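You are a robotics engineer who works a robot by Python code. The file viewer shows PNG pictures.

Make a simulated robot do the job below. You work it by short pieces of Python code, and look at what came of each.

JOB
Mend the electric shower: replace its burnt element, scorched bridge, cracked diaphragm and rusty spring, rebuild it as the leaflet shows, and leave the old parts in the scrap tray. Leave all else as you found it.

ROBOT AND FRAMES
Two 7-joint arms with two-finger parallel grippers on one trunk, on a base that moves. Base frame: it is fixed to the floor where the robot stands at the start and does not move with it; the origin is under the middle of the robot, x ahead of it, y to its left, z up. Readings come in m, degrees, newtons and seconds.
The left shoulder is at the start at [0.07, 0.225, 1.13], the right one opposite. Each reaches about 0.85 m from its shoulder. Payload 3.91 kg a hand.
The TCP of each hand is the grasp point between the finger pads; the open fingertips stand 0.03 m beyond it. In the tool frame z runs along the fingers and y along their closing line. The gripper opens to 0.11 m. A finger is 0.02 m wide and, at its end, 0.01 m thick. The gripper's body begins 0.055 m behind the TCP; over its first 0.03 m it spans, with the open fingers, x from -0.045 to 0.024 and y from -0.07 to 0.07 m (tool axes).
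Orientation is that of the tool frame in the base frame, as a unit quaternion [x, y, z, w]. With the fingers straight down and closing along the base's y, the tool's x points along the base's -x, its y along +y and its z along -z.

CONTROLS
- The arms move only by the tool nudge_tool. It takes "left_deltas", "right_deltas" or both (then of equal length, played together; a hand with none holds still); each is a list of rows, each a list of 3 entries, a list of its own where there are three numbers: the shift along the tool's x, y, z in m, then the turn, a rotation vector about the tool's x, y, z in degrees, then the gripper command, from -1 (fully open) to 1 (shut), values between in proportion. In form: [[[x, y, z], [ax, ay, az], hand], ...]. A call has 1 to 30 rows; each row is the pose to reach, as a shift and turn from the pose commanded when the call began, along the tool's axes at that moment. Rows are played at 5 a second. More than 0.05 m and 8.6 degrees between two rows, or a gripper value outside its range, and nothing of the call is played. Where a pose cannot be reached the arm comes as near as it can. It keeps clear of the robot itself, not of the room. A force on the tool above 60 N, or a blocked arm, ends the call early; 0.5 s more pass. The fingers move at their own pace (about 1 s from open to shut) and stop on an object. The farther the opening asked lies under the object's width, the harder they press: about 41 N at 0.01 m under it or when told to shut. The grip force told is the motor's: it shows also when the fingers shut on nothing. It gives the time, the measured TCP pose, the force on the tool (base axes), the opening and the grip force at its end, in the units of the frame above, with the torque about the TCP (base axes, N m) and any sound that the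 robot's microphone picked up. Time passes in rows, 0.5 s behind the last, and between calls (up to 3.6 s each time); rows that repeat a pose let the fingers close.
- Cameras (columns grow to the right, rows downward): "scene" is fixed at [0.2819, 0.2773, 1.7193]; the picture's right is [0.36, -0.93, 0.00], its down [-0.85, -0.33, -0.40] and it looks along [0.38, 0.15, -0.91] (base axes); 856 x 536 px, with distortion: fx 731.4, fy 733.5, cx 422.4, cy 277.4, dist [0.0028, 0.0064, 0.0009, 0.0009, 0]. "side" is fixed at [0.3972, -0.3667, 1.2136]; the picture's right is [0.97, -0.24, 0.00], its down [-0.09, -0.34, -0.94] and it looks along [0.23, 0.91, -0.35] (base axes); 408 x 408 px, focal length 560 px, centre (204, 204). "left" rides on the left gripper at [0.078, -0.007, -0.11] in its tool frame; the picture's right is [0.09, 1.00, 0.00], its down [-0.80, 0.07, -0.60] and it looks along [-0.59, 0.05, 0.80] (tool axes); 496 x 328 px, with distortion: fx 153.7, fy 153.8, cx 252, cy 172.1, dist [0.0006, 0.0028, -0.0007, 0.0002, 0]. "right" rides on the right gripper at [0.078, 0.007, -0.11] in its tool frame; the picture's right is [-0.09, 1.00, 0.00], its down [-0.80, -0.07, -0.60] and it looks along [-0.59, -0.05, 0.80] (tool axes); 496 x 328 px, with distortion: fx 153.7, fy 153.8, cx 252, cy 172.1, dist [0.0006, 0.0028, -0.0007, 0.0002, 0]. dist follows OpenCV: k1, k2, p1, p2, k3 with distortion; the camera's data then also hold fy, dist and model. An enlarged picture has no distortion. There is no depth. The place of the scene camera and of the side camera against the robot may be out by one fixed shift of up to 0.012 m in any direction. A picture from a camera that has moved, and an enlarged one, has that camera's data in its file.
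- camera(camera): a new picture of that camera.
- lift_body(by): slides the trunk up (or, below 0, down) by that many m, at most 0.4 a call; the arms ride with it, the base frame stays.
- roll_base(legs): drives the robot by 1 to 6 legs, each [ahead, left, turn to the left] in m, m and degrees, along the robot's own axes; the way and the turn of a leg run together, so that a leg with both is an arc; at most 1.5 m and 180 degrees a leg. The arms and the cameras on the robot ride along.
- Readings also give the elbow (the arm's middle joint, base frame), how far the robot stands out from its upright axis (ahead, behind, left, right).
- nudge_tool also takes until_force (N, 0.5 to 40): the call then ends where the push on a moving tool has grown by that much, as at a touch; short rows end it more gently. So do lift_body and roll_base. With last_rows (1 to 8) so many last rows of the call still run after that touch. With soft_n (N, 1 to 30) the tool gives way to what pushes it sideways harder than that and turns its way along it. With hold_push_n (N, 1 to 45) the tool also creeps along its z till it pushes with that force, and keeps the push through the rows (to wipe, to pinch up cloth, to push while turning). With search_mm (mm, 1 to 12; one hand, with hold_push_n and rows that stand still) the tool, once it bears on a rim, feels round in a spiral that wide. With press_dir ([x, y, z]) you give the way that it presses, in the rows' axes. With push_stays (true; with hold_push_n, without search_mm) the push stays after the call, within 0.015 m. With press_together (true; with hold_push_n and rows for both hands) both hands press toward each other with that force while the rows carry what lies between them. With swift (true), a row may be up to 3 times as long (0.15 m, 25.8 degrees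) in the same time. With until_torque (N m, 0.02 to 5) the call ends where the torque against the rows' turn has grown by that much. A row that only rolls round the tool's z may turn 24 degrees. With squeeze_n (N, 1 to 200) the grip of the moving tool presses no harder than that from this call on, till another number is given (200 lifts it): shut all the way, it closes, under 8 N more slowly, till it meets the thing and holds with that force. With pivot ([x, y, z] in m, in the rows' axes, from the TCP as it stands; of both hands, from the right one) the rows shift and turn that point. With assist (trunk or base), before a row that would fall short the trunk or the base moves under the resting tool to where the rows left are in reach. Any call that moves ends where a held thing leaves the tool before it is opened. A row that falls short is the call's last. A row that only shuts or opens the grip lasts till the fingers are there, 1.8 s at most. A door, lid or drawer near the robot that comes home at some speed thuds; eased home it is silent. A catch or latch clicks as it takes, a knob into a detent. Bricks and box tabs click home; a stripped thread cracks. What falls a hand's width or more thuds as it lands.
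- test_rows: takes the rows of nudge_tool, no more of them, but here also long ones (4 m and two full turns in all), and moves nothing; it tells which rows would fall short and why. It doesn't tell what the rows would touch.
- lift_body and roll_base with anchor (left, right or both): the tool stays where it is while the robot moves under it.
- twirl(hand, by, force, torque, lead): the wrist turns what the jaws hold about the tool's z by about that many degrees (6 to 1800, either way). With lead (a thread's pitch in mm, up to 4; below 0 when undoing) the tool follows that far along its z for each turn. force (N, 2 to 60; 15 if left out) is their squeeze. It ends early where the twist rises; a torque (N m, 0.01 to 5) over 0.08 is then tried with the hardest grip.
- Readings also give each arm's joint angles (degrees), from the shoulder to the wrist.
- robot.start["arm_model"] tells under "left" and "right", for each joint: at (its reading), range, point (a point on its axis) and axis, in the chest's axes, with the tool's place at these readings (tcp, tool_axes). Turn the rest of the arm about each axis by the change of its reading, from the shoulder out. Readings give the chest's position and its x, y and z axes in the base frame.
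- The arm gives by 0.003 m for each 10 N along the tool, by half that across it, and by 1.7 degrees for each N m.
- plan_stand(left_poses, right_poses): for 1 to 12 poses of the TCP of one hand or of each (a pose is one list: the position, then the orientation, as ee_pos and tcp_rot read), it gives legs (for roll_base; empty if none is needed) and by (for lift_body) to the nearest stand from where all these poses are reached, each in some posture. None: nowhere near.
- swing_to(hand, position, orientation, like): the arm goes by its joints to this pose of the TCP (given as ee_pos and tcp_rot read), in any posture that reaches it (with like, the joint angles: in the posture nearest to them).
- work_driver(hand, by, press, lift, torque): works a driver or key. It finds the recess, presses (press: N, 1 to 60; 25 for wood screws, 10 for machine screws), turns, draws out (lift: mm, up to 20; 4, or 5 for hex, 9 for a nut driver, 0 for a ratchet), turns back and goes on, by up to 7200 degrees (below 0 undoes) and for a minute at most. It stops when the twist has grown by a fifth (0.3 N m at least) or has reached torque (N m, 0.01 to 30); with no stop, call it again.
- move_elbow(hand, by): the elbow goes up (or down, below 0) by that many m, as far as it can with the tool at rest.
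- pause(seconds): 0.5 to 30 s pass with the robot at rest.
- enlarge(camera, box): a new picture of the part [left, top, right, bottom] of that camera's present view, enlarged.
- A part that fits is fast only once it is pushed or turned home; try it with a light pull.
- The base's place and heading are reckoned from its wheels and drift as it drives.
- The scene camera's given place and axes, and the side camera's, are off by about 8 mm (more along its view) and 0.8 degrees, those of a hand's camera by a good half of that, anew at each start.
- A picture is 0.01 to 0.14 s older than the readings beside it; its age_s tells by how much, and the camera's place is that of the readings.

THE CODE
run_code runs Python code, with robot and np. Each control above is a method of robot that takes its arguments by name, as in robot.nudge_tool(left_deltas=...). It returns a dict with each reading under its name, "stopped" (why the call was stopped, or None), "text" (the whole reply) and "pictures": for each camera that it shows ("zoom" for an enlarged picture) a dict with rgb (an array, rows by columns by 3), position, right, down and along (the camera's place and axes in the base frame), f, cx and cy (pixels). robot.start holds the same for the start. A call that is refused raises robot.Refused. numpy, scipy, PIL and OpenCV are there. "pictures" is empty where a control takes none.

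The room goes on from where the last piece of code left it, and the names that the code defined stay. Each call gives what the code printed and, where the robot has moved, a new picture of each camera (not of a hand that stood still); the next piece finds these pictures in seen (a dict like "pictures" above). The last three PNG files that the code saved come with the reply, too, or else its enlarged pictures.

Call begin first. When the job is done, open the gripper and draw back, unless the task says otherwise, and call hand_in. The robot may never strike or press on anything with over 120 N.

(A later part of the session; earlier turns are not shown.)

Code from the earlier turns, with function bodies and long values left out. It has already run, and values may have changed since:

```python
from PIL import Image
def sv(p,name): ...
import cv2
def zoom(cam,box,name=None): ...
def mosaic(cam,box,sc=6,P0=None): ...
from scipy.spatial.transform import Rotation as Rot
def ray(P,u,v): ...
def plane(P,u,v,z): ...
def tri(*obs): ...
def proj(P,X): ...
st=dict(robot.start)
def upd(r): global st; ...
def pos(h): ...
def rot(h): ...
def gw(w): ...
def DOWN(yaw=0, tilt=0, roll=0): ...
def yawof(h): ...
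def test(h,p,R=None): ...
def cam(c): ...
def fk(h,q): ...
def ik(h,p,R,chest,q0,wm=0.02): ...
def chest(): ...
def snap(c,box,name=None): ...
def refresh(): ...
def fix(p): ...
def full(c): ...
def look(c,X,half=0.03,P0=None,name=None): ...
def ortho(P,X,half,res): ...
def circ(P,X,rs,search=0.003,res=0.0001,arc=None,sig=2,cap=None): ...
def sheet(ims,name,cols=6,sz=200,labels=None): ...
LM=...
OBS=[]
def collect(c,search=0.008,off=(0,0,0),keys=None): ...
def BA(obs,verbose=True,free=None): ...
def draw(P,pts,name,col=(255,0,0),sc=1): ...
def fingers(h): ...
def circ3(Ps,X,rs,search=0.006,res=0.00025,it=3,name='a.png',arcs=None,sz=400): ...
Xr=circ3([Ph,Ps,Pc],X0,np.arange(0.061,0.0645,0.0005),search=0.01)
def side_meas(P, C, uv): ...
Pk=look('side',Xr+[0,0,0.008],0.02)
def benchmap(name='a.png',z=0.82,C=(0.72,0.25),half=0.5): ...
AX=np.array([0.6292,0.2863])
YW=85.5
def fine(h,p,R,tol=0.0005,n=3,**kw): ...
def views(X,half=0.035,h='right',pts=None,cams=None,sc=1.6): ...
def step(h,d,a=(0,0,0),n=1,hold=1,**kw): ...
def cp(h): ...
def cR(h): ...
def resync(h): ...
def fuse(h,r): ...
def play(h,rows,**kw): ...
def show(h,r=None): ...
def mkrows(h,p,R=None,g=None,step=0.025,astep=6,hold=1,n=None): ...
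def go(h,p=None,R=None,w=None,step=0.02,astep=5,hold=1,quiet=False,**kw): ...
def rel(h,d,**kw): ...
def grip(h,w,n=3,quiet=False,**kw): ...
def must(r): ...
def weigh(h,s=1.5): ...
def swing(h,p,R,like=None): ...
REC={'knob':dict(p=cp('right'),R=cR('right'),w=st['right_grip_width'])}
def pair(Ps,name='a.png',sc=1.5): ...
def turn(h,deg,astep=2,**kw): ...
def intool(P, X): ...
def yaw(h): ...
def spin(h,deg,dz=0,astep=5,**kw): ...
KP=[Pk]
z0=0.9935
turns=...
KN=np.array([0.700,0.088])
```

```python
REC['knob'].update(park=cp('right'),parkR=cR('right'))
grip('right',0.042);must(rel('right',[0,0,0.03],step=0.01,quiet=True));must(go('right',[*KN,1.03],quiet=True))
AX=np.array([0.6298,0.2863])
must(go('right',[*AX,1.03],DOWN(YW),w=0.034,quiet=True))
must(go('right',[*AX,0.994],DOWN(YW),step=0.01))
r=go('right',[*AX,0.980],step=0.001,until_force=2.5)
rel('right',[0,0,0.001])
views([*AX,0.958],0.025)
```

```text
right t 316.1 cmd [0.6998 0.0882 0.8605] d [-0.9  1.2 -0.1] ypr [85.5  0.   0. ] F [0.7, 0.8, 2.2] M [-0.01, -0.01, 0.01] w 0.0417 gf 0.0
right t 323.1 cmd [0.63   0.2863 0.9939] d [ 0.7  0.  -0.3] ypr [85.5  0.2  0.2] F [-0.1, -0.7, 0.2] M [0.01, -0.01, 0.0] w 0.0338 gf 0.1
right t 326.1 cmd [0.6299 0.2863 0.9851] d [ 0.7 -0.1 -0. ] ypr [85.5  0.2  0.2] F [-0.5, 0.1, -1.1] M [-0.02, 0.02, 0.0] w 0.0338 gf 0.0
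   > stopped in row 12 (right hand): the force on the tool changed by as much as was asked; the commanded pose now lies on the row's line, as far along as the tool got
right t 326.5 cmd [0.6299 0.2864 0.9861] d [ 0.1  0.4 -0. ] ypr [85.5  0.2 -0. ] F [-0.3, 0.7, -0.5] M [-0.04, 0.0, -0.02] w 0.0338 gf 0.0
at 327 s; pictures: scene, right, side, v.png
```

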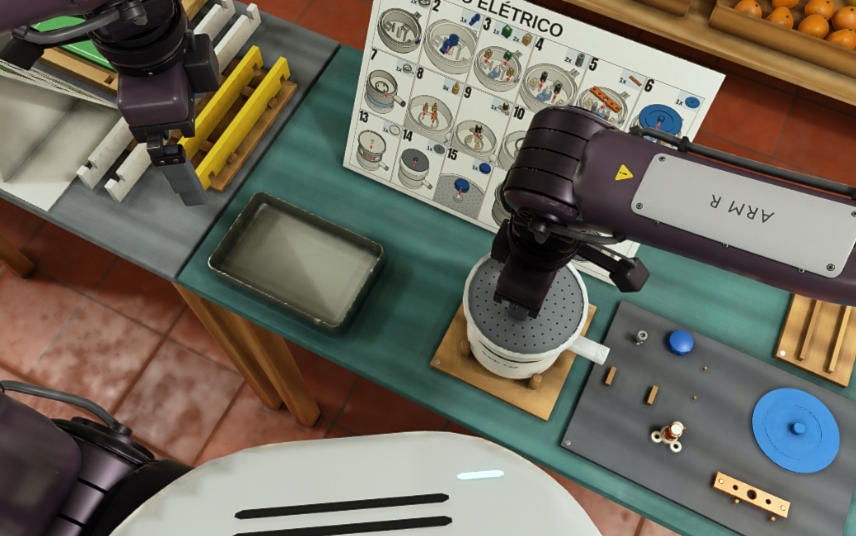

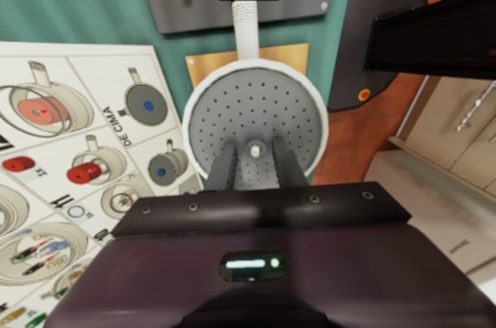

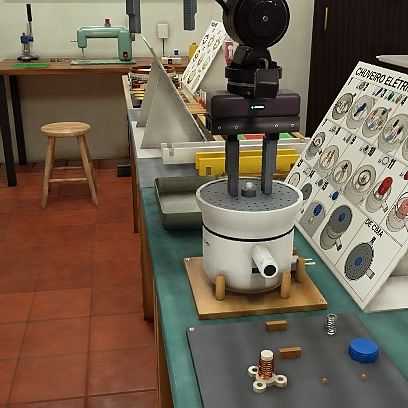

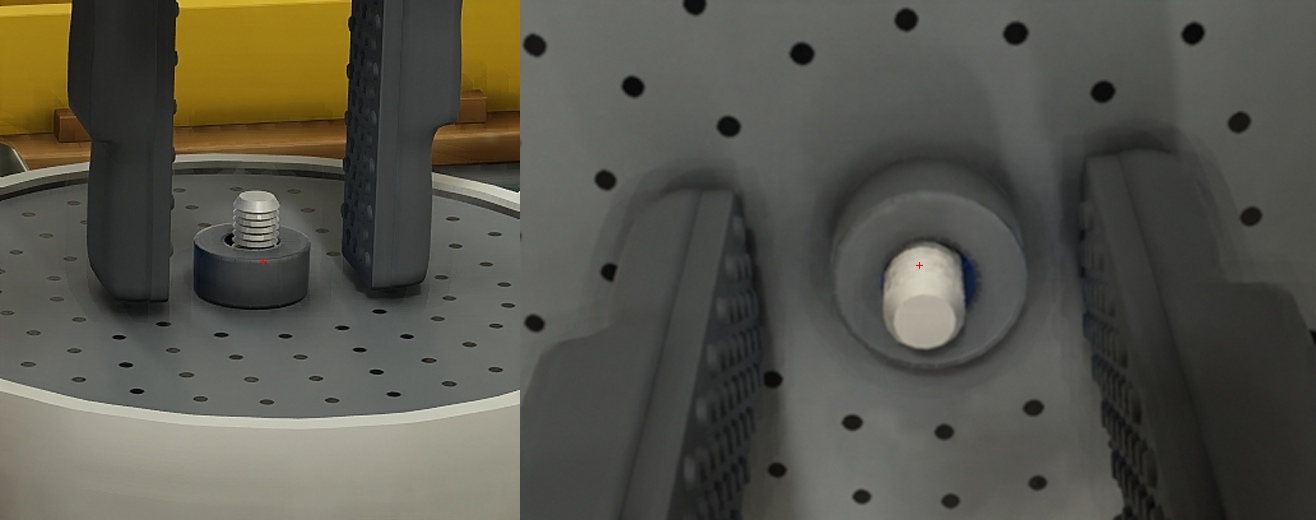

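```python
rel('right',[-0.0008,0,-0.0003])
grip('right',0.0,squeeze_n=30)
REC['sieve']=dict(p=cp('right'),R=cR('right'),w=st['right_grip_width'])
rel('right',[0,0,0.004],step=0.001,until_force=8);F=weigh('right')
if F[2]>-3:
    rel('right',[0,0,0.022],step=0.002,until_force=4);F=weigh('right')
views([*AX,0.958],0.07)
```

```text
right t 327.0 cmd [0.6291 0.2865 0.9857] d [-0.   0.4 -0.4] ypr [85.5  0.2 -0. ] F [0.2, -0.5, 0.2] M [0.01, 0.04, 0.02] w 0.0338 gf 0.0
right t 329.2 cmd [0.6292 0.2866 0.9857] d [ 0.3  0.1 -0.1] ypr [85.5  0.1 -0.1] F [-0.1, -1.2, 1.5] M [0.01, -0.04, 0.0] w 0.019 gf 21.9
right t 330.4 cmd [0.6292 0.2867 0.9898] d [0.  0.6 0.4] ypr [85.5  0.1 -0.1] F [1.5, 0.1, 0.2] M [-0.01, -0.05, 0.0] w 0.019 gf 21.8
right t 331.9 cmd [0.6292 0.2867 0.9898] d [0.2 0.4 0.3] ypr [85.5  0.1  0.1] F [-0.8, 0.3, -0.6] M [0.02, 0.0, 0.05] w 0.019 gf 22.2
right t 334.5 cmd [0.6292 0.2866 1.0117] d [ 0.  -0.4 -0.4] ypr [85.5  0.1  0.1] F [-0.2, -0.6, -0.2] M [0.01, 0.03, -0.02] w 0.019 gf 21.7
right t 336.0 cmd [0.6292 0.2866 1.0117] d [ 0.2 -0.2 -0.5] ypr [85.5  0.1  0.1] F [0.6, 0.9, -0.1] M [-0.02, 0.02, 0.0] w 0.019 gf 22.4
at 336 s; pictures: scene, right, side, v.png
```

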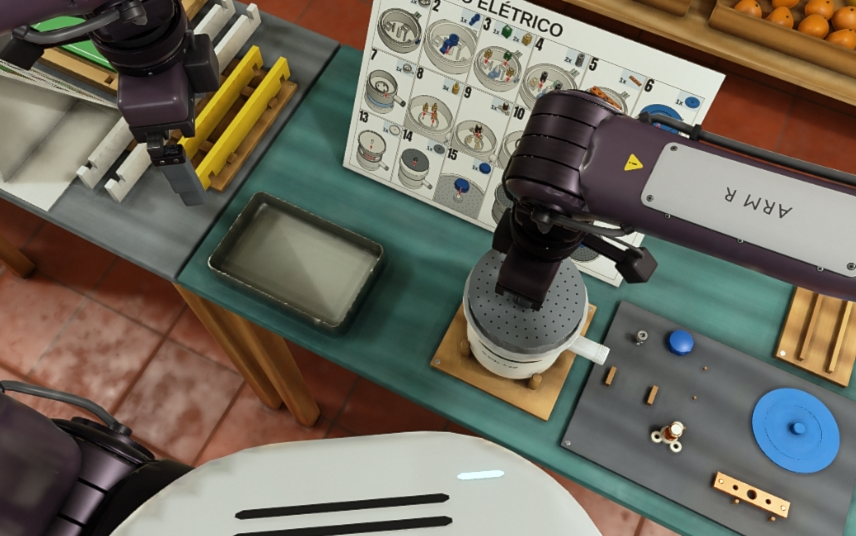

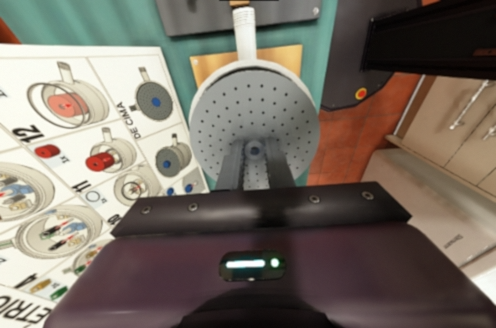

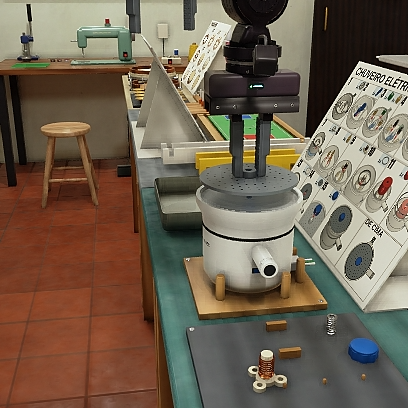

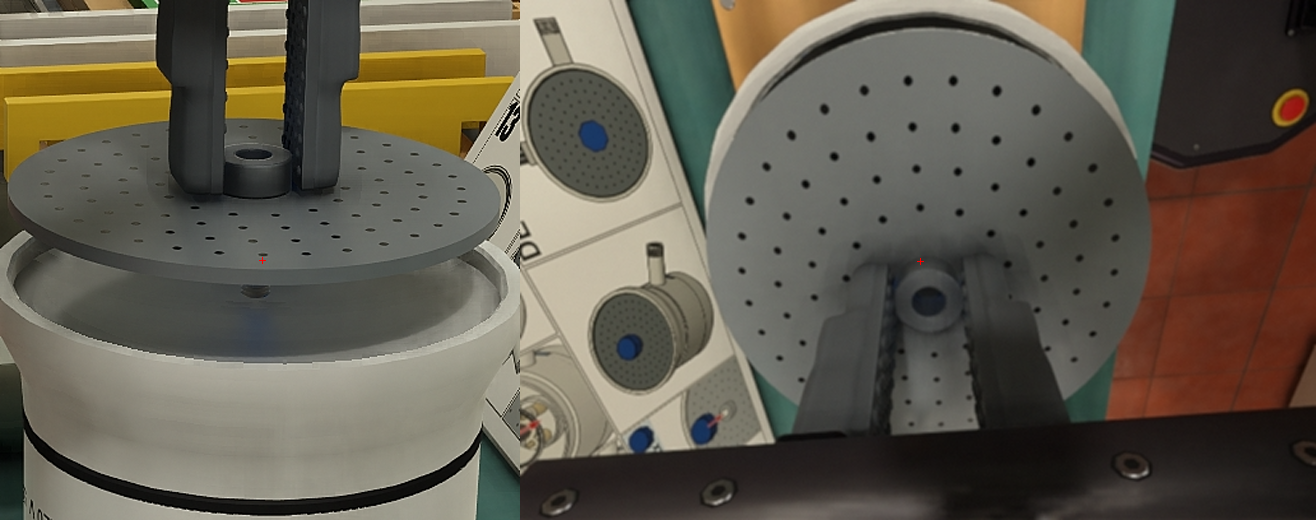

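```python
RK=np.array([0.785,-0.077])
print(test('right',[*RK,0.87],DOWN(YW)))
must(go('right',[0.63,0.12,1.02],DOWN(YW),quiet=True))
Pr=look('scene',[0.795,-0.075,0.838],0.08);Ph=look('right',[0.795,-0.075,0.838],0.08)
def oview(Ps,X,half,name='a.png',pts=(),rings=(),res=None,grid=0.01,sz=600):
    out=[];res=half*2/sz
    for P in Ps:
        if P is None: continue
        im=ortho(P,np.array(X,float),half,res).copy();n=im.shape[0]//2
        px=lambda q:(int(round(n-(q[1]-X[1])/res)),int(round(n-(q[0]-X[0])/res)))
        if grid:
            k=int(half/grid)
            for i in range(-k,k+1):
                for j in range(-k,k+1): cv2.circle(im,px([X[0]+i*grid,X[1]+j*grid]),1,(255,255,0),-1)
        cv2.drawMarker(im,(n,n),(255,0,0),cv2.MARKER_CROSS,11,1)
        for q in pts: cv2.drawMarker(im,px(q),(0,255,0),cv2.MARKER_TILTED_CROSS,9,1)
        for q,r in rings:
            for t in np.linspace(0,6.283,60): cv2.circle(im,px([q[0]+r*np.cos(t),q[1]+r*np.sin(t)]),1,(255,0,255),-1)
        out.append(im)
    Image.fromarray(np.hstack(out)).save(name)
oview([Pr,Ph],[*RK,0.838],0.09,rings=[(RK,0.064)])
```

```text
every row is in reach
at 338 s; pictures: scene, right, side, a.png
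```

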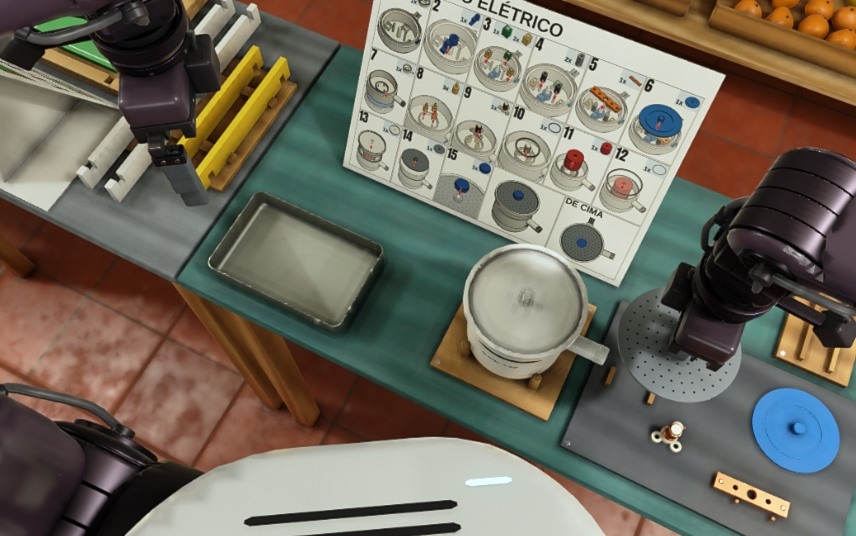

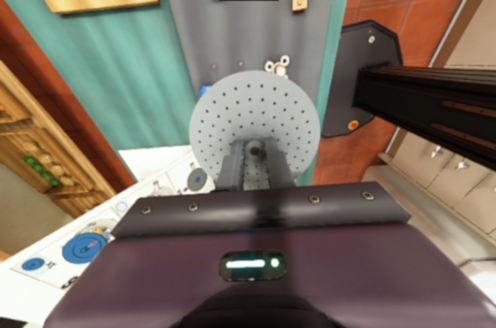

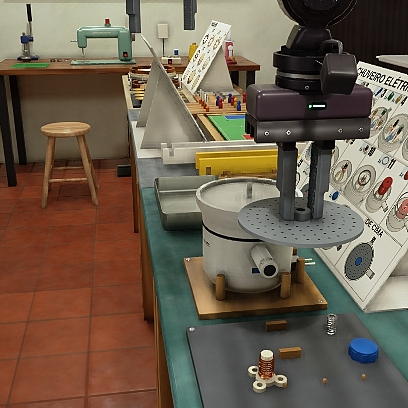

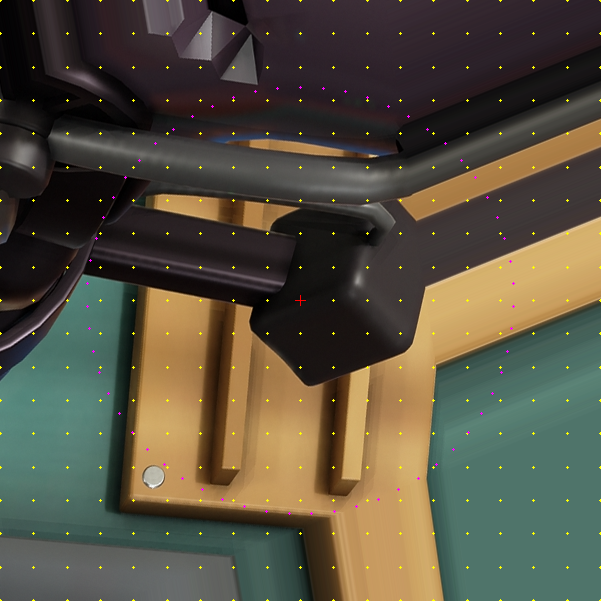

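```python
must(go('right',[*RK,0.98],DOWN(YW),quiet=True))
must(go('right',[*RK,0.892],DOWN(YW),step=0.015,until_force=4))
r=go('right',[*RK,0.862],step=0.0015,until_force=2.5);print(st['right_joint angles'])
views([*RK,0.84],0.08,cams=['right','scene'])
```

```text
right t 345.4 cmd [ 0.7855 -0.0771  0.8921] d [ 1.4 -0.5  0.2] ypr [85.5  0.   0. ] F [0.8, 0.2, -0.8] M [-0.01, 0.02, 0.0] w 0.019 gf 21.6
right t 348.5 cmd [ 0.7852 -0.0771  0.8753] d [ 1.6  0.2 -0. ] ypr [85.5  0.   0. ] F [0.0, -0.7, -1.3] M [-0.01, -0.01, 0.03] w 0.019 gf 21.6
   > stopped in row 13 (right hand): the force on the tool changed by as much as was asked; the commanded pose now lies on the row's line, as far along as the tool got
[93.4, 34.4, -125.6, 56.4, -62.2, 20.2, 31.4]
at 348 s; pictures: scene, right, side, v.png
```

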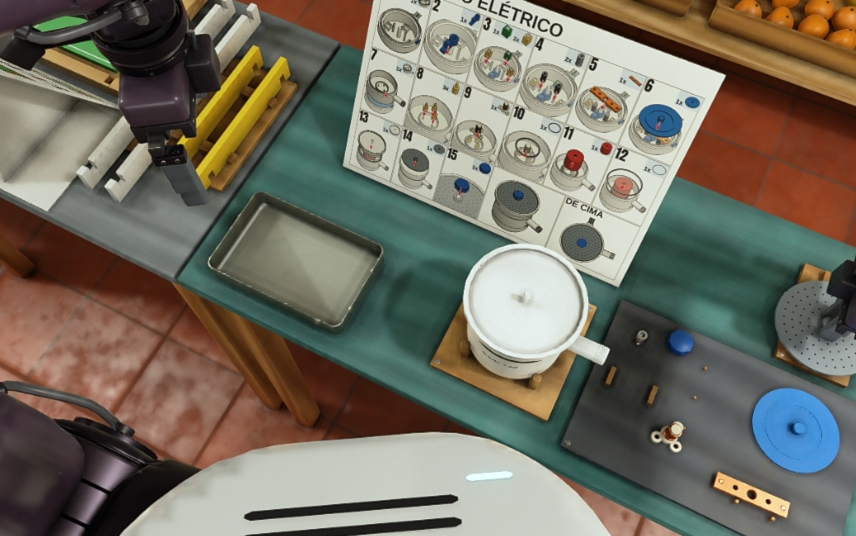

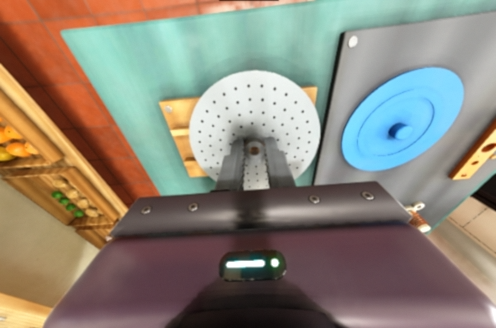

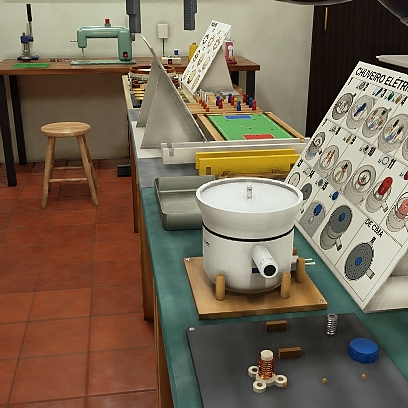

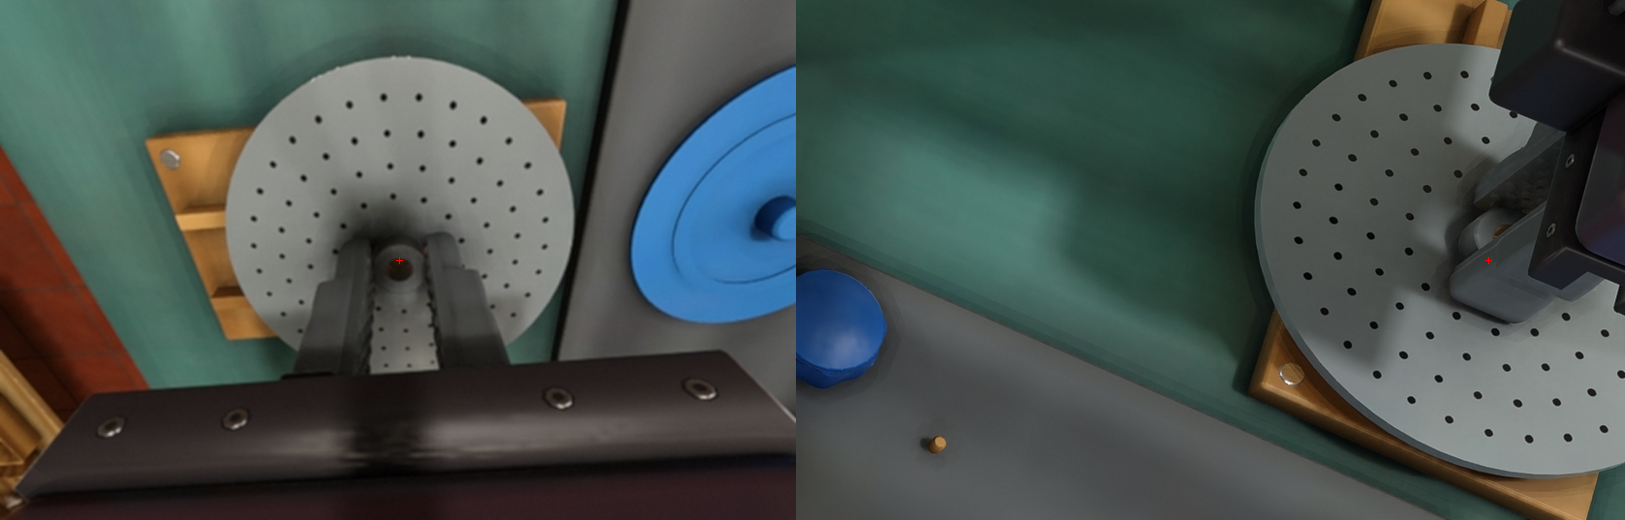

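```python
rel('right',[0,0,-0.001]);F=weigh('right',1)
if F[2]>0.8:
    rel('right',[0,0,0.0007],quiet=True)
    REC['sieve'].update(park=cp('right'),parkR=cR('right'))
    grip('right',0.034);must(rel('right',[0,0,0.03],step=0.01,quiet=True));must(go('right',[0.72,-0.03,1.03],quiet=True))
Ps=look('side',[*AX,0.94],0.07);Pc=look('scene',[*AX,0.95],0.07,name='b.png');pair([Ps],sc=2.2)
```

```text
right t 349.0 cmd [ 0.7856 -0.0769  0.8746] d [1.3 0.3 0.7] ypr [85.5  0.   0. ] F [0.2, 0.5, 1.0] M [0.03, 0.09, 0.08] w 0.019 gf 21.6
right t 350.0 cmd [ 0.7856 -0.0769  0.8746] d [-0.1  0.8 -0.4] ypr [85.5  0.   0. ] F [-0.7, -0.4, 4.2] M [0.03, 0.06, 0.04] w 0.019 gf 22.1
right t 351.7 cmd [ 0.7857 -0.0771  0.8751] d [ 1.  -1.   0.1] ypr [85.5  0.   0.2] F [-0.1, -0.8, 0.5] M [0.01, 0.02, -0.01] w 0.034 gf 0.0
at 355 s; pictures: scene, right, side, b.png, a.png
```

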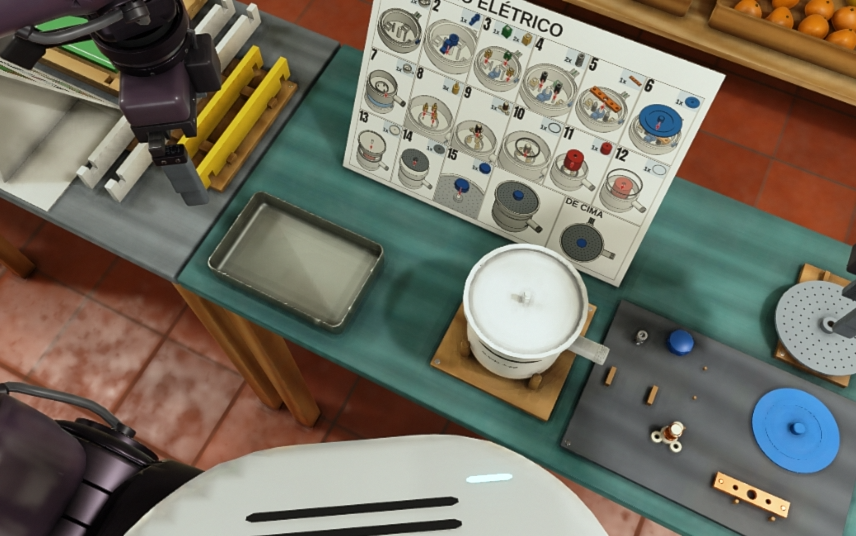

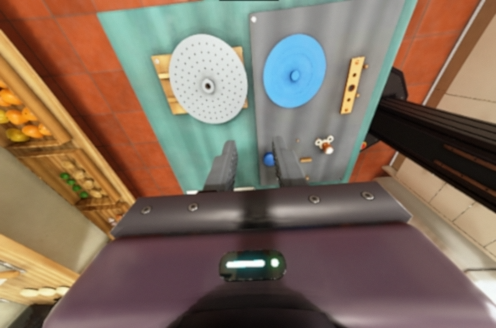

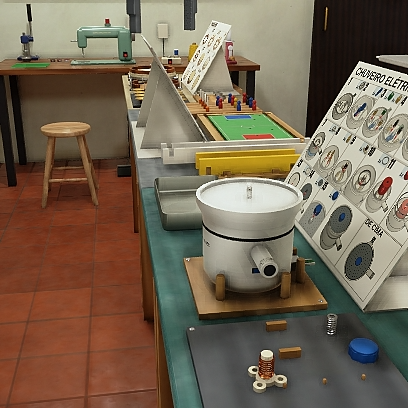

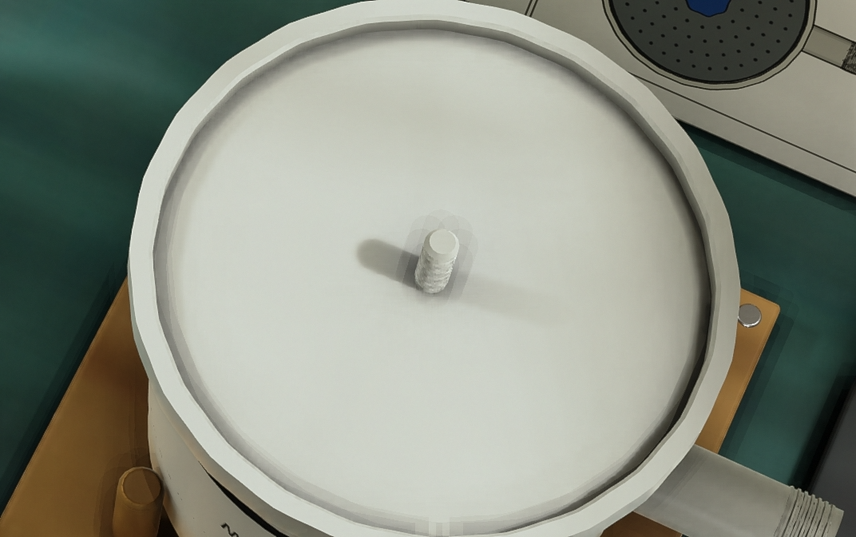

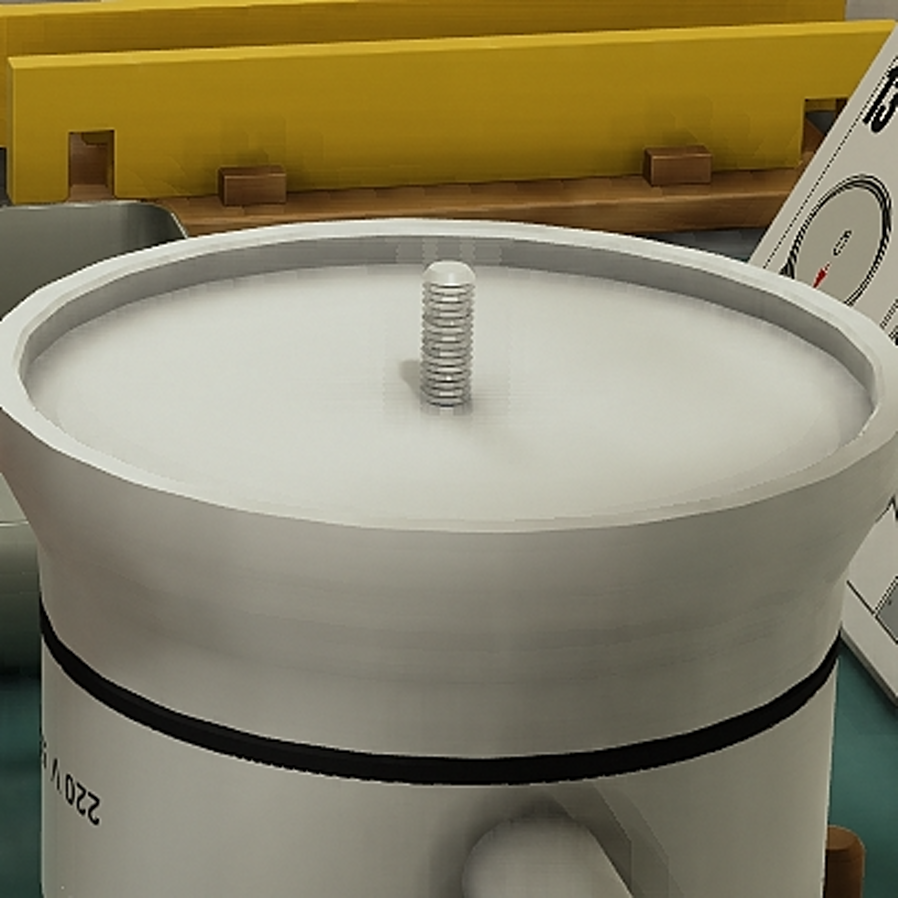

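```python
must(go('right',[0.63,0.27,1.03],DOWN(YW),w=0.026,quiet=True))
must(go('right',[*AX,1.01],DOWN(YW)))
Ph=look('right',[*AX,0.969],0.02)
Xs=circ3([Ph,Pc],[*AX,0.969],[0.0028,0.003,0.0032],search=0.004,res=0.0001,name='b.png',sz=300)
must(go('right',[0.6296,0.2863,0.982],DOWN(YW),step=0.004,until_force=4))
views([*AX,0.958],0.025)
```

```text
!! estimate off [-2.6  3.3  2.5]
right t 359.5 cmd [0.631  0.2858 1.0089] d [ 1.1 -0.5 -1.1] ypr [85.5 -0.  -0.2] F [-0.7, 0.1, -1.3] M [0.02, 0.0, 0.02] w 0.026 gf 0.1
[0.6295 0.2865 0.9688] [0.3 0.3] [(np.float64(0.0032), np.float64(0.49)), (np.float64(0.003), np.float64(0.53))]
right t 361.2 cmd [0.6297 0.2854 0.9819] d [ 0.2 -1.7 -0.1] ypr [85.5 -0.  -0.2] F [-0.4, 0.1, 0.2] M [0.02, 0.0, -0.02] w 0.026 gf 0.1
at 361 s; pictures: scene, right, side, b.png, v.png
```

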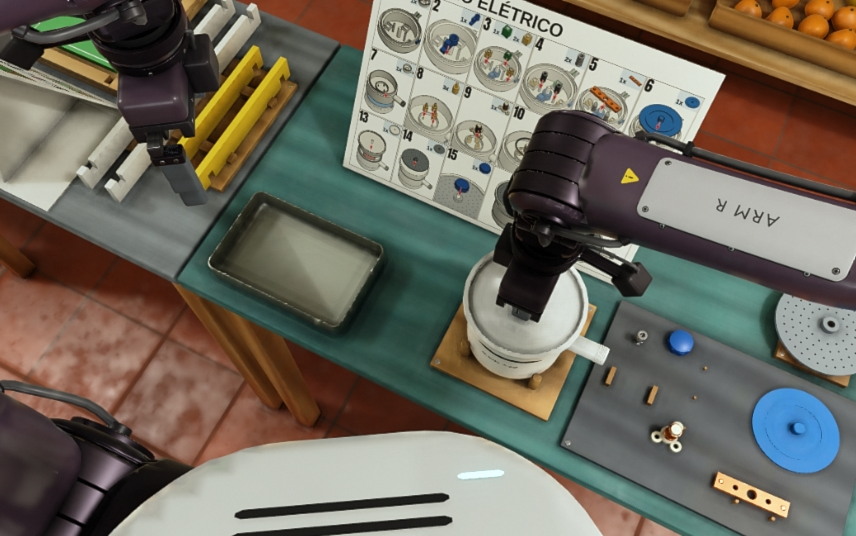

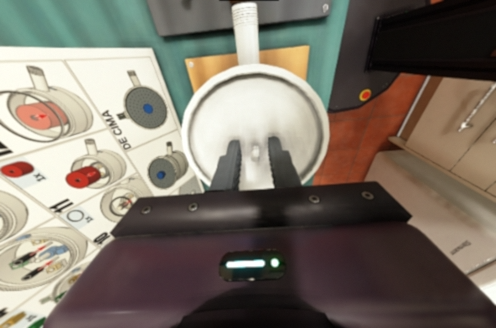

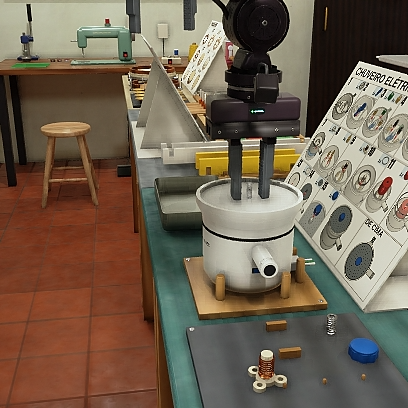

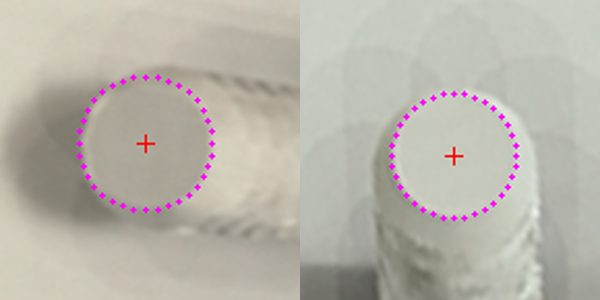

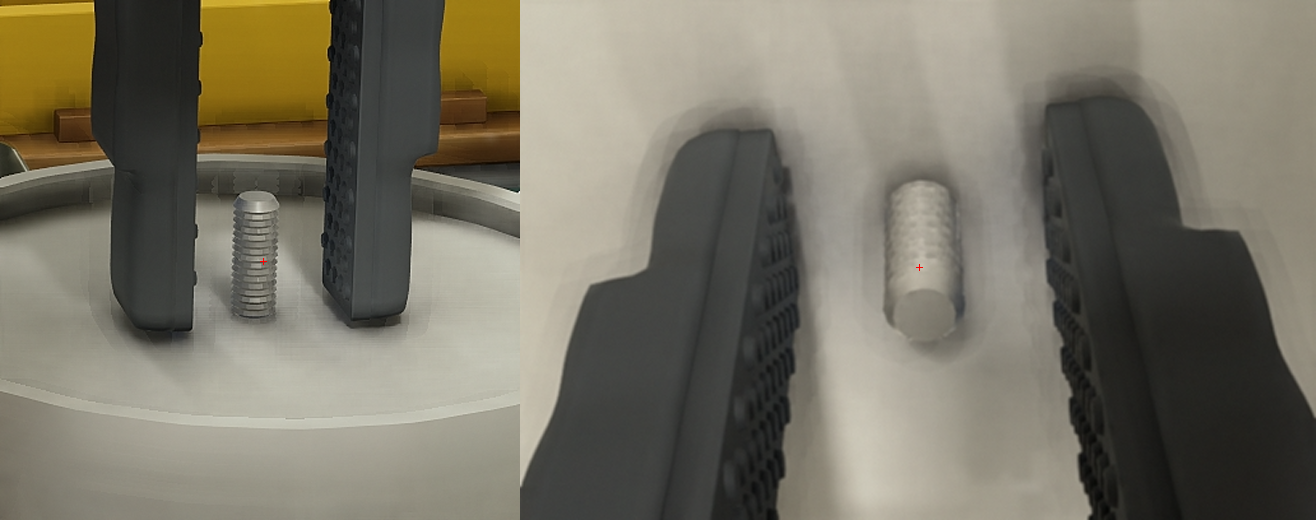

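```python
_go=go
def go(h,p=None,R=None,hold=None,**kw):
    if hold is None: hold=3 if (p is not None and np.linalg.norm(np.array(p)-cp(h))>0.04) else 1
    return _go(h,p,R,hold=hold,**kw)
AX=np.array([0.6295,0.2864])
go('right',[*AX,0.982],DOWN(YW))
grip('right',0.0,squeeze_n=200);weigh('right',1)
REC['spreader']=dict(p=cp('right'),R=cR('right'),w=st['right_grip_width'])
Pa=look('side',[*AX,0.91],0.09)
rel('right',[0,0,0.003],step=0.001,until_force=8);F=weigh('right',1)
Pb=look('side',[*AX,0.91],0.09);pair([Pa,Pb])
if F[2]<-3:
    rel('right',[0,0,-0.003],step=0.001)
    Ha=snap('right',[170,45,340,157])
    for k in range(5):
        r=turn('right',2,astep=1,until_torque=0.4)
        if r['stopped']: break
    weigh('right',1)
    Hb=snap('right',[170,45,340,157]);pair([Ha,Hb],'b.png',1.4)
```

```text
right t 361.7 cmd [0.6297 0.2861 0.9817] d [ 0.6 -0.9 -1. ] ypr [85.5 -0.  -0.2] F [-0.3, 0.4, -0.9] M [0.05, 0.01, 0.01] w 0.026 gf 0.1
right t 363.1 cmd [0.6298 0.2858 0.9816] d [ 0.5 -1.1 -0.5] ypr [85.5 -0.  -0.2] F [0.9, -0.2, -0.1] M [0.03, 0.01, 0.02] w 0.0065 gf 40.9
right t 364.1 cmd [0.6298 0.2858 0.9816] d [ 0.4 -1.1 -0.5] ypr [85.5 -0.  -0.2] F [1.2, 0.1, 0.4] M [0.02, 0.01, -0.03] w 0.0065 gf 41.0
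right t 365.1 cmd [0.6298 0.2858 0.9846] d [-0.7  1.5 -1.2] ypr [85.4  0.2 -0. ] F [0.5, -0.6, -5.6] M [-0.04, -0.02, -0.06] w 0.0065 gf 41.2
right t 366.1 cmd [0.6298 0.2858 0.9846] d [-0.6  1.5 -1. ] ypr [85.4  0.   0. ] F [0.1, -0.7, -6.0] M [-0.05, 0.01, -0.03] w 0.0065 gf 41.2
right t 367.0 cmd [0.63   0.2861 0.9816] d [0.7 0.9 0.4] ypr [85.4  0.1  0.1] F [0.0, -1.5, 0.4] M [-0.06, 0.03, 0.0] w 0.0065 gf 41.3
right t 367.7 cmd [0.6301 0.2862 0.9817] d [0.3 0.7 0.3] ypr [87.1 -0.1  0.1] F [1.3, -1.1, -0.4] M [-0.05, -0.07, -0.08] w 0.0065 gf 41.4
right t 368.6 cmd [0.63   0.2864 0.9817] d [-0.3  0.7 -0.3] ypr [89.4  0.2 -0.2] F [1.2, -0.9, 0.3] M [-0.02, -0.09, -0.07] w 0.0065 gf 40.7
right t 369.5 cmd [0.6299 0.2865 0.9816] d [-0.5  0.2 -0.3] ypr [91.   0.  -0.2] F [1.1, -0.5, 0.7] M [-0.03, -0.1, -0.08] w 0.0065 gf 41.4
right t 370.4 cmd [0.6299 0.2865 0.9815] d [ 0.   0.2 -0.3] ypr [93.4  0.1  0.1] F [-0.6, -1.3, -0.5] M [0.03, -0.02, -0.03] w 0.0065 gf 41.4
right t 371.2 cmd [0.6302 0.2862 0.9815] d [ 1.4 -1.1  0.2] ypr [95.3  0.1  0.1] F [1.4, -0.6, 0.0] M [-0.17, -0.14, -0.05] w 0.0064 gf 40.7
right t 372.2 cmd [0.6302 0.2862 0.9815] d [ 1.2 -0.9  0.1] ypr [95.4  0.2  0.2] F [1.9, -0.6, -0.2] M [-0.15, -0.1, -0.02] w 0.0064 gf 41.4
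at 372 s; pictures: scene, right, side, a.png, b.png
```

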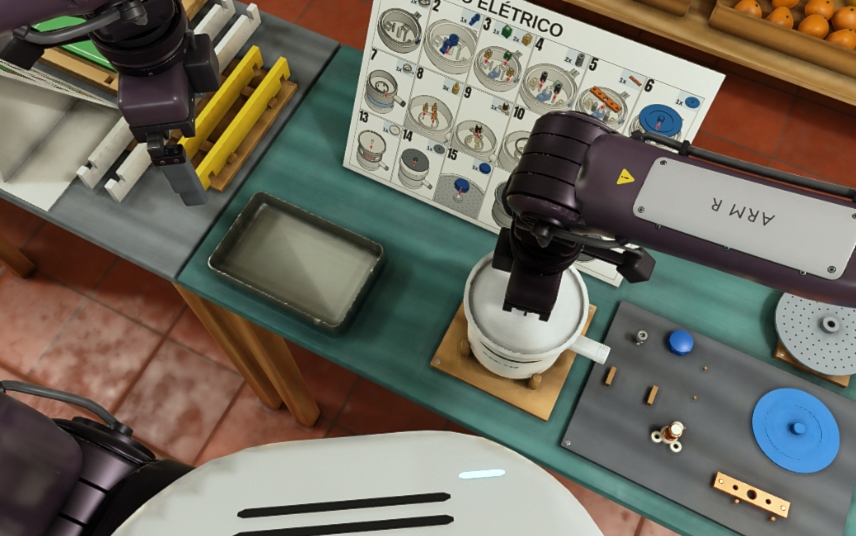

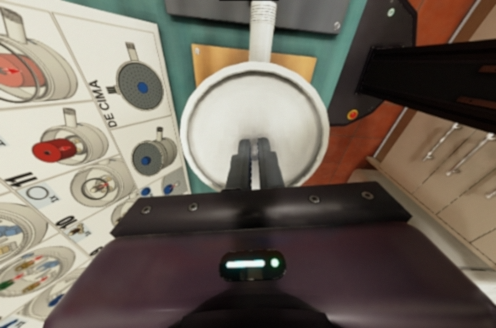

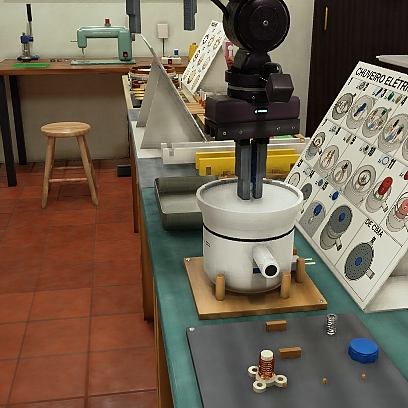

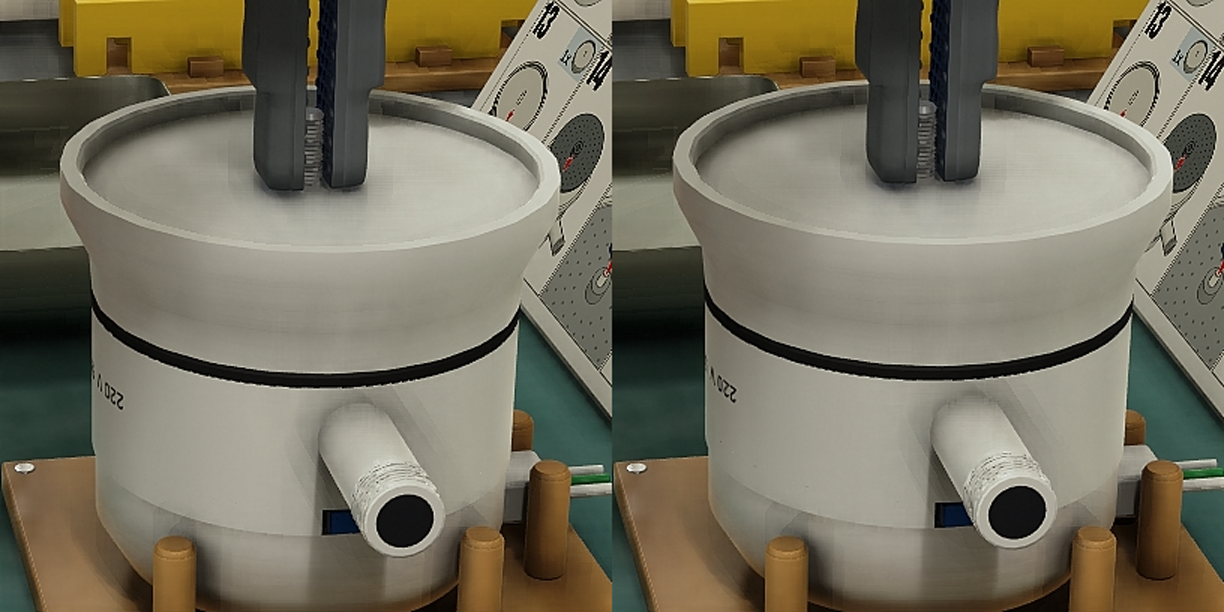

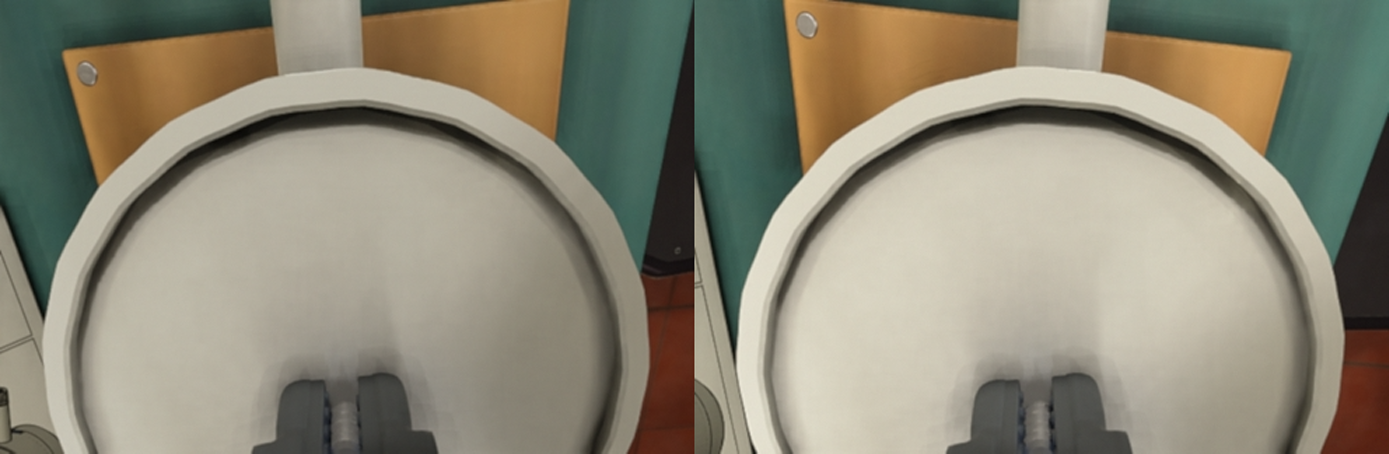

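```python
def polar(P,C,r0,r1,a0=0,a1=360,da=0.25,dr=0.0001):
    a=np.radians(np.arange(a0,a1,da));r=np.arange(r0,r1,dr)
    A,Rr=np.meshgrid(a,r)
    pts=np.stack([C[0]+Rr*np.cos(A),C[1]+Rr*np.sin(A),np.full_like(A,C[2])],-1).reshape(-1,3)
    uv=proj(P,pts).reshape(len(r),len(a),2).astype(np.float32)
    return cv2.remap(P['rgb'],uv[...,0],uv[...,1],cv2.INTER_CUBIC,borderMode=cv2.BORDER_REPLICATE)
ims=[polar(fix(P),[*AX,0.9547],0.060,0.074,180,350,0.125,0.00005) for P in(Ha,Hb)]
Image.fromarray(np.vstack(ims)).save('a.png')
```

```text
at 372 s; pictures: a.png
```

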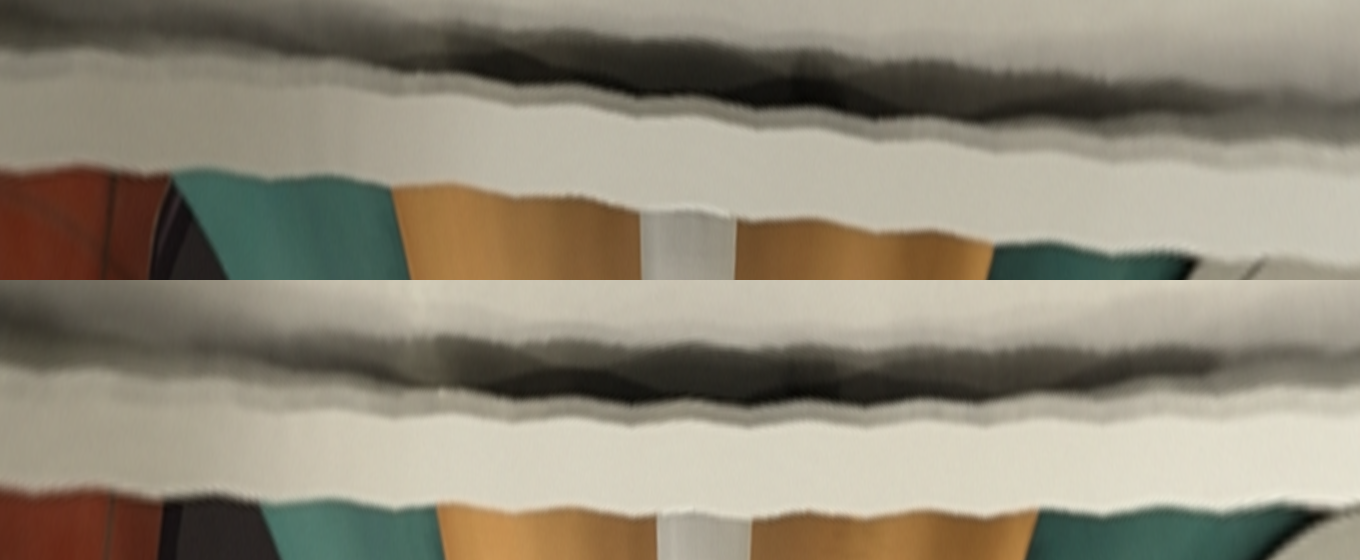

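```python
grip('right',0.026);must(go('right',[*AX,1.03],DOWN(YW),quiet=True));must(go('right',[0.60,0.0,1.04],DOWN(YW),quiet=True))
for p in ([0.58,0.55,1.12],[0.60,0.50,1.10],[0.6295,0.2864,0.98],[0.6295,0.2864,0.87],[0.64,0.6,0.87]):
  for yw in(-94.5,-45):
    print(p,yw,[np.round(x,2) for x in ik('left',np.array(p),DOWN(yw),chest(),np.array([110,30,-115,100,-65,10,90.]))])
print(st['left_joint angles'])
```

```text
right t 373.5 cmd [0.6304 0.2861 0.9817] d [ 0.7 -0.6  0.5] ypr [95.4  0.2  0.2] F [0.8, -0.5, 0.5] M [0.06, 0.03, -0.04] w 0.0262 gf 0.0
[0.58, 0.55, 1.12] -94.5 [array([ 149.94,   57.6 , -135.55,  121.15,  -82.95,   28.67,   48.54]), np.float64(0.0), np.float64(1.05), array([0.35, 0.73, 1.4 ])]
[0.58, 0.55, 1.12] -45 [array([ 149.85,   57.64, -135.44,  121.13,  -83.02,   28.64,   98.02]), np.float64(0.0), np.float64(0.98), array([0.35, 0.73, 1.4 ])]
[0.6, 0.5, 1.1] -94.5 [array([ 140.93,   49.17, -130.26,  119.36,  -76.06,   27.75,   57.62]), np.float64(0.0), np.float64(7.94), array([0.4 , 0.7 , 1.41])]
[0.6, 0.5, 1.1] -45 [array([ 140.74,   49.27, -130.02,  119.33,  -76.24,   27.67,  107.07]), np.float64(0.0), np.float64(7.76), array([0.4 , 0.71, 1.41])]
[0.6295, 0.2864, 0.98] -94.5 [array([ 112.74,   12.15, -119.08,  100.28,  -62.47,   17.9 ,   82.25]), np.float64(0.0), np.float64(21.53), array([0.53, 0.53, 1.36])]
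[0.6295, 0.2864, 0.98] -45 [array([ 111.29,   12.83, -117.36,   99.94,  -64.39,   16.87,  130.89]), np.float64(0.0), np.float64(19.61), array([0.53, 0.54, 1.35])]
[0.6295, 0.2864, 0.87] -94.5 [array([  93.08,   11.61, -117.15,   91.  ,  -63.35,    2.76,   74.77]), np.float64(0.0), np.float64(20.65), array([0.55, 0.53, 1.26])]
[0.6295, 0.2864, 0.87] -45 [array([  91.64,   12.28, -115.22,   90.64,  -65.03,    1.52,  123.3 ]), np.float64(0.0), np.float64(18.97), array([0.55, 0.53, 1.25])]
[0.64, 0.6, 0.87] -94.5 [array([  87.69,   61.14, -110.01,   96.11,  -68.26,   -3.21,   30.02]), np.float64(0.0), np.float64(15.74), array([0.42, 0.74, 1.24])]
[0.64, 0.6, 0.87] -45 [array([  87.52,   61.16, -109.78,   96.08,  -68.34,   -3.27,   79.47]), np.float64(0.0), np.float64(15.66), array([0.42, 0.74, 1.24])]
[-5.5, 134.9, 15.3, 115.4, -72.8, 42.4, 70.0]
at 379 s; pictures: scene, right, side
```

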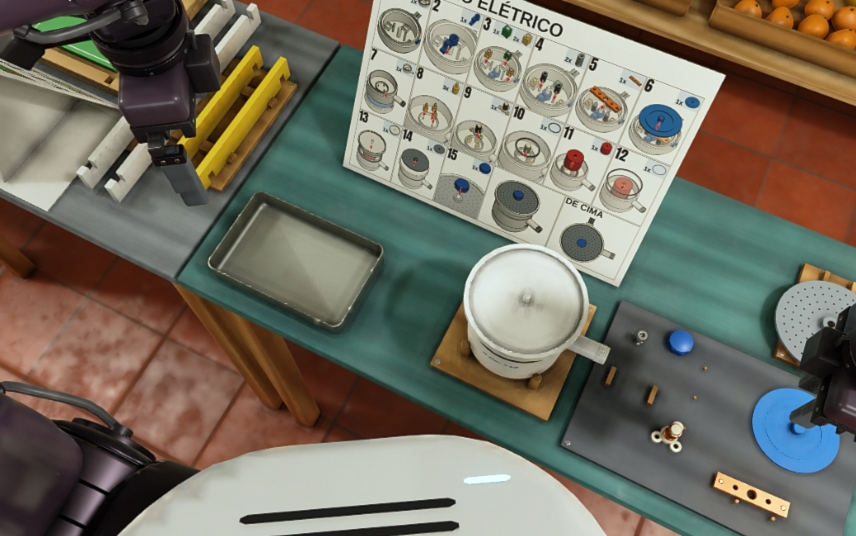

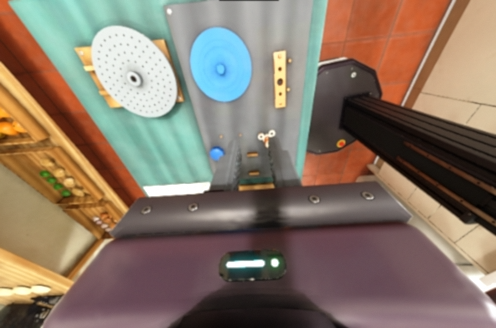

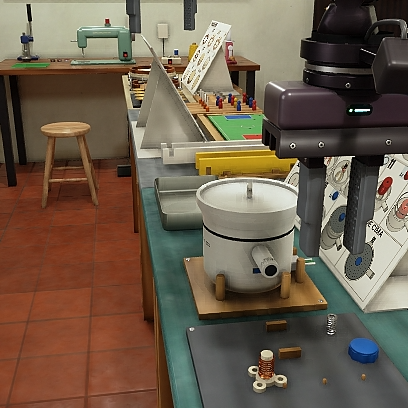

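```python
pt=np.array([0.62,0.52,1.12]);q1=ik('left',pt,DOWN(-94.5),chest(),np.array([130,45,-125,110,-70,20,60.]))[0];q0=np.array(st['left_joint angles'])
print(q1)
for t in np.linspace(0,1,9):
    a,B,pts=fk('left',q0+(q1-q0)*t);print((a+chest()).round(3),B[:,2].round(2),(pts[3]+chest()).round(2))
```

```text
[ 144.0236   47.7529 -133.5892  113.5912  -77.1413   30.8811   51.2995]
[0.582 0.612 1.174] [ 0.  0. -1.] [0.29 0.7  1.47]
[0.561 0.662 1.168] [ 0.1  -0.16 -0.98] [0.24 0.74 1.42]
[0.554 0.666 1.137] [ 0.17 -0.35 -0.92] [0.21 0.77 1.36]
[0.565 0.629 1.107] [ 0.17 -0.52 -0.84] [0.23 0.78 1.3 ]
[0.582 0.569 1.091] [ 0.09 -0.62 -0.78] [0.27 0.79 1.26]
[0.594 0.509 1.087] [-0.01 -0.62 -0.79] [0.32 0.78 1.26]
[0.6   0.472 1.089] [-0.09 -0.5  -0.86] [0.37 0.76 1.29]
[0.607 0.474 1.095] [-0.08 -0.29 -0.95] [0.4  0.73 1.35]
[0.62 0.52 1.12] [ 0. -0. -1.] [0.39 0.7  1.42]
at 379 s; pictures: none, as the robot has not moved
```

```python
swing('left',pt,DOWN(-94.5),q1)
LM['stud']=(np.array([0.6295,0.2865,0.9688]),0.003)
n0=len(OBS);IMS=[];LAB=[]
collect('scene',0.002,keys=['stud'])
must(go('right',[0.60,-0.12,1.04],DOWN(YW),quiet=True))
for p,R in [([0.60,0.44,1.0],DOWN(-94.5)),([0.57,0.45,0.94],DOWN(-80)),([0.61,0.32,1.04],DOWN(-94.5)),([0.62,0.28,1.03],DOWN(-45)),([0.63,0.2,1.04],DOWN(-20)),([0.63,0.18,1.05],DOWN(-90)),([0.59,0.27,1.05],DOWN(-150)),([0.62,0.3,1.06],DOWN(-94.5,-20))]:
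    if np.linalg.norm(np.array(p)[:2]-cp('left')[:2])>0.1 and cp('left')[2]<1.02: must(go('left',[*cp('left')[:2],1.04],quiet=True))
    r=must(go('left',p,R,hold=4,quiet=True))
    collect('left',0.007)
sheet(IMS,'a.png',cols=9,sz=150,labels=LAB)
```

```text
left t 384.1 cmd [0.6194 0.5192 1.1207] d [0. 0. 0.] ypr [-94.6   0.    0. ] F [0.6, -0.1, 0.1] M [-0.02, 0.0, -0.01] w 0.1099 gf 0.0
[141.4, 48.2, -128.9, 113.3, -79.7, 30.0, 51.2] [ 144.   48. -134.  114.  -77.   31.   51.]
at 411 s; pictures: scene, right, left, side, a.png
```

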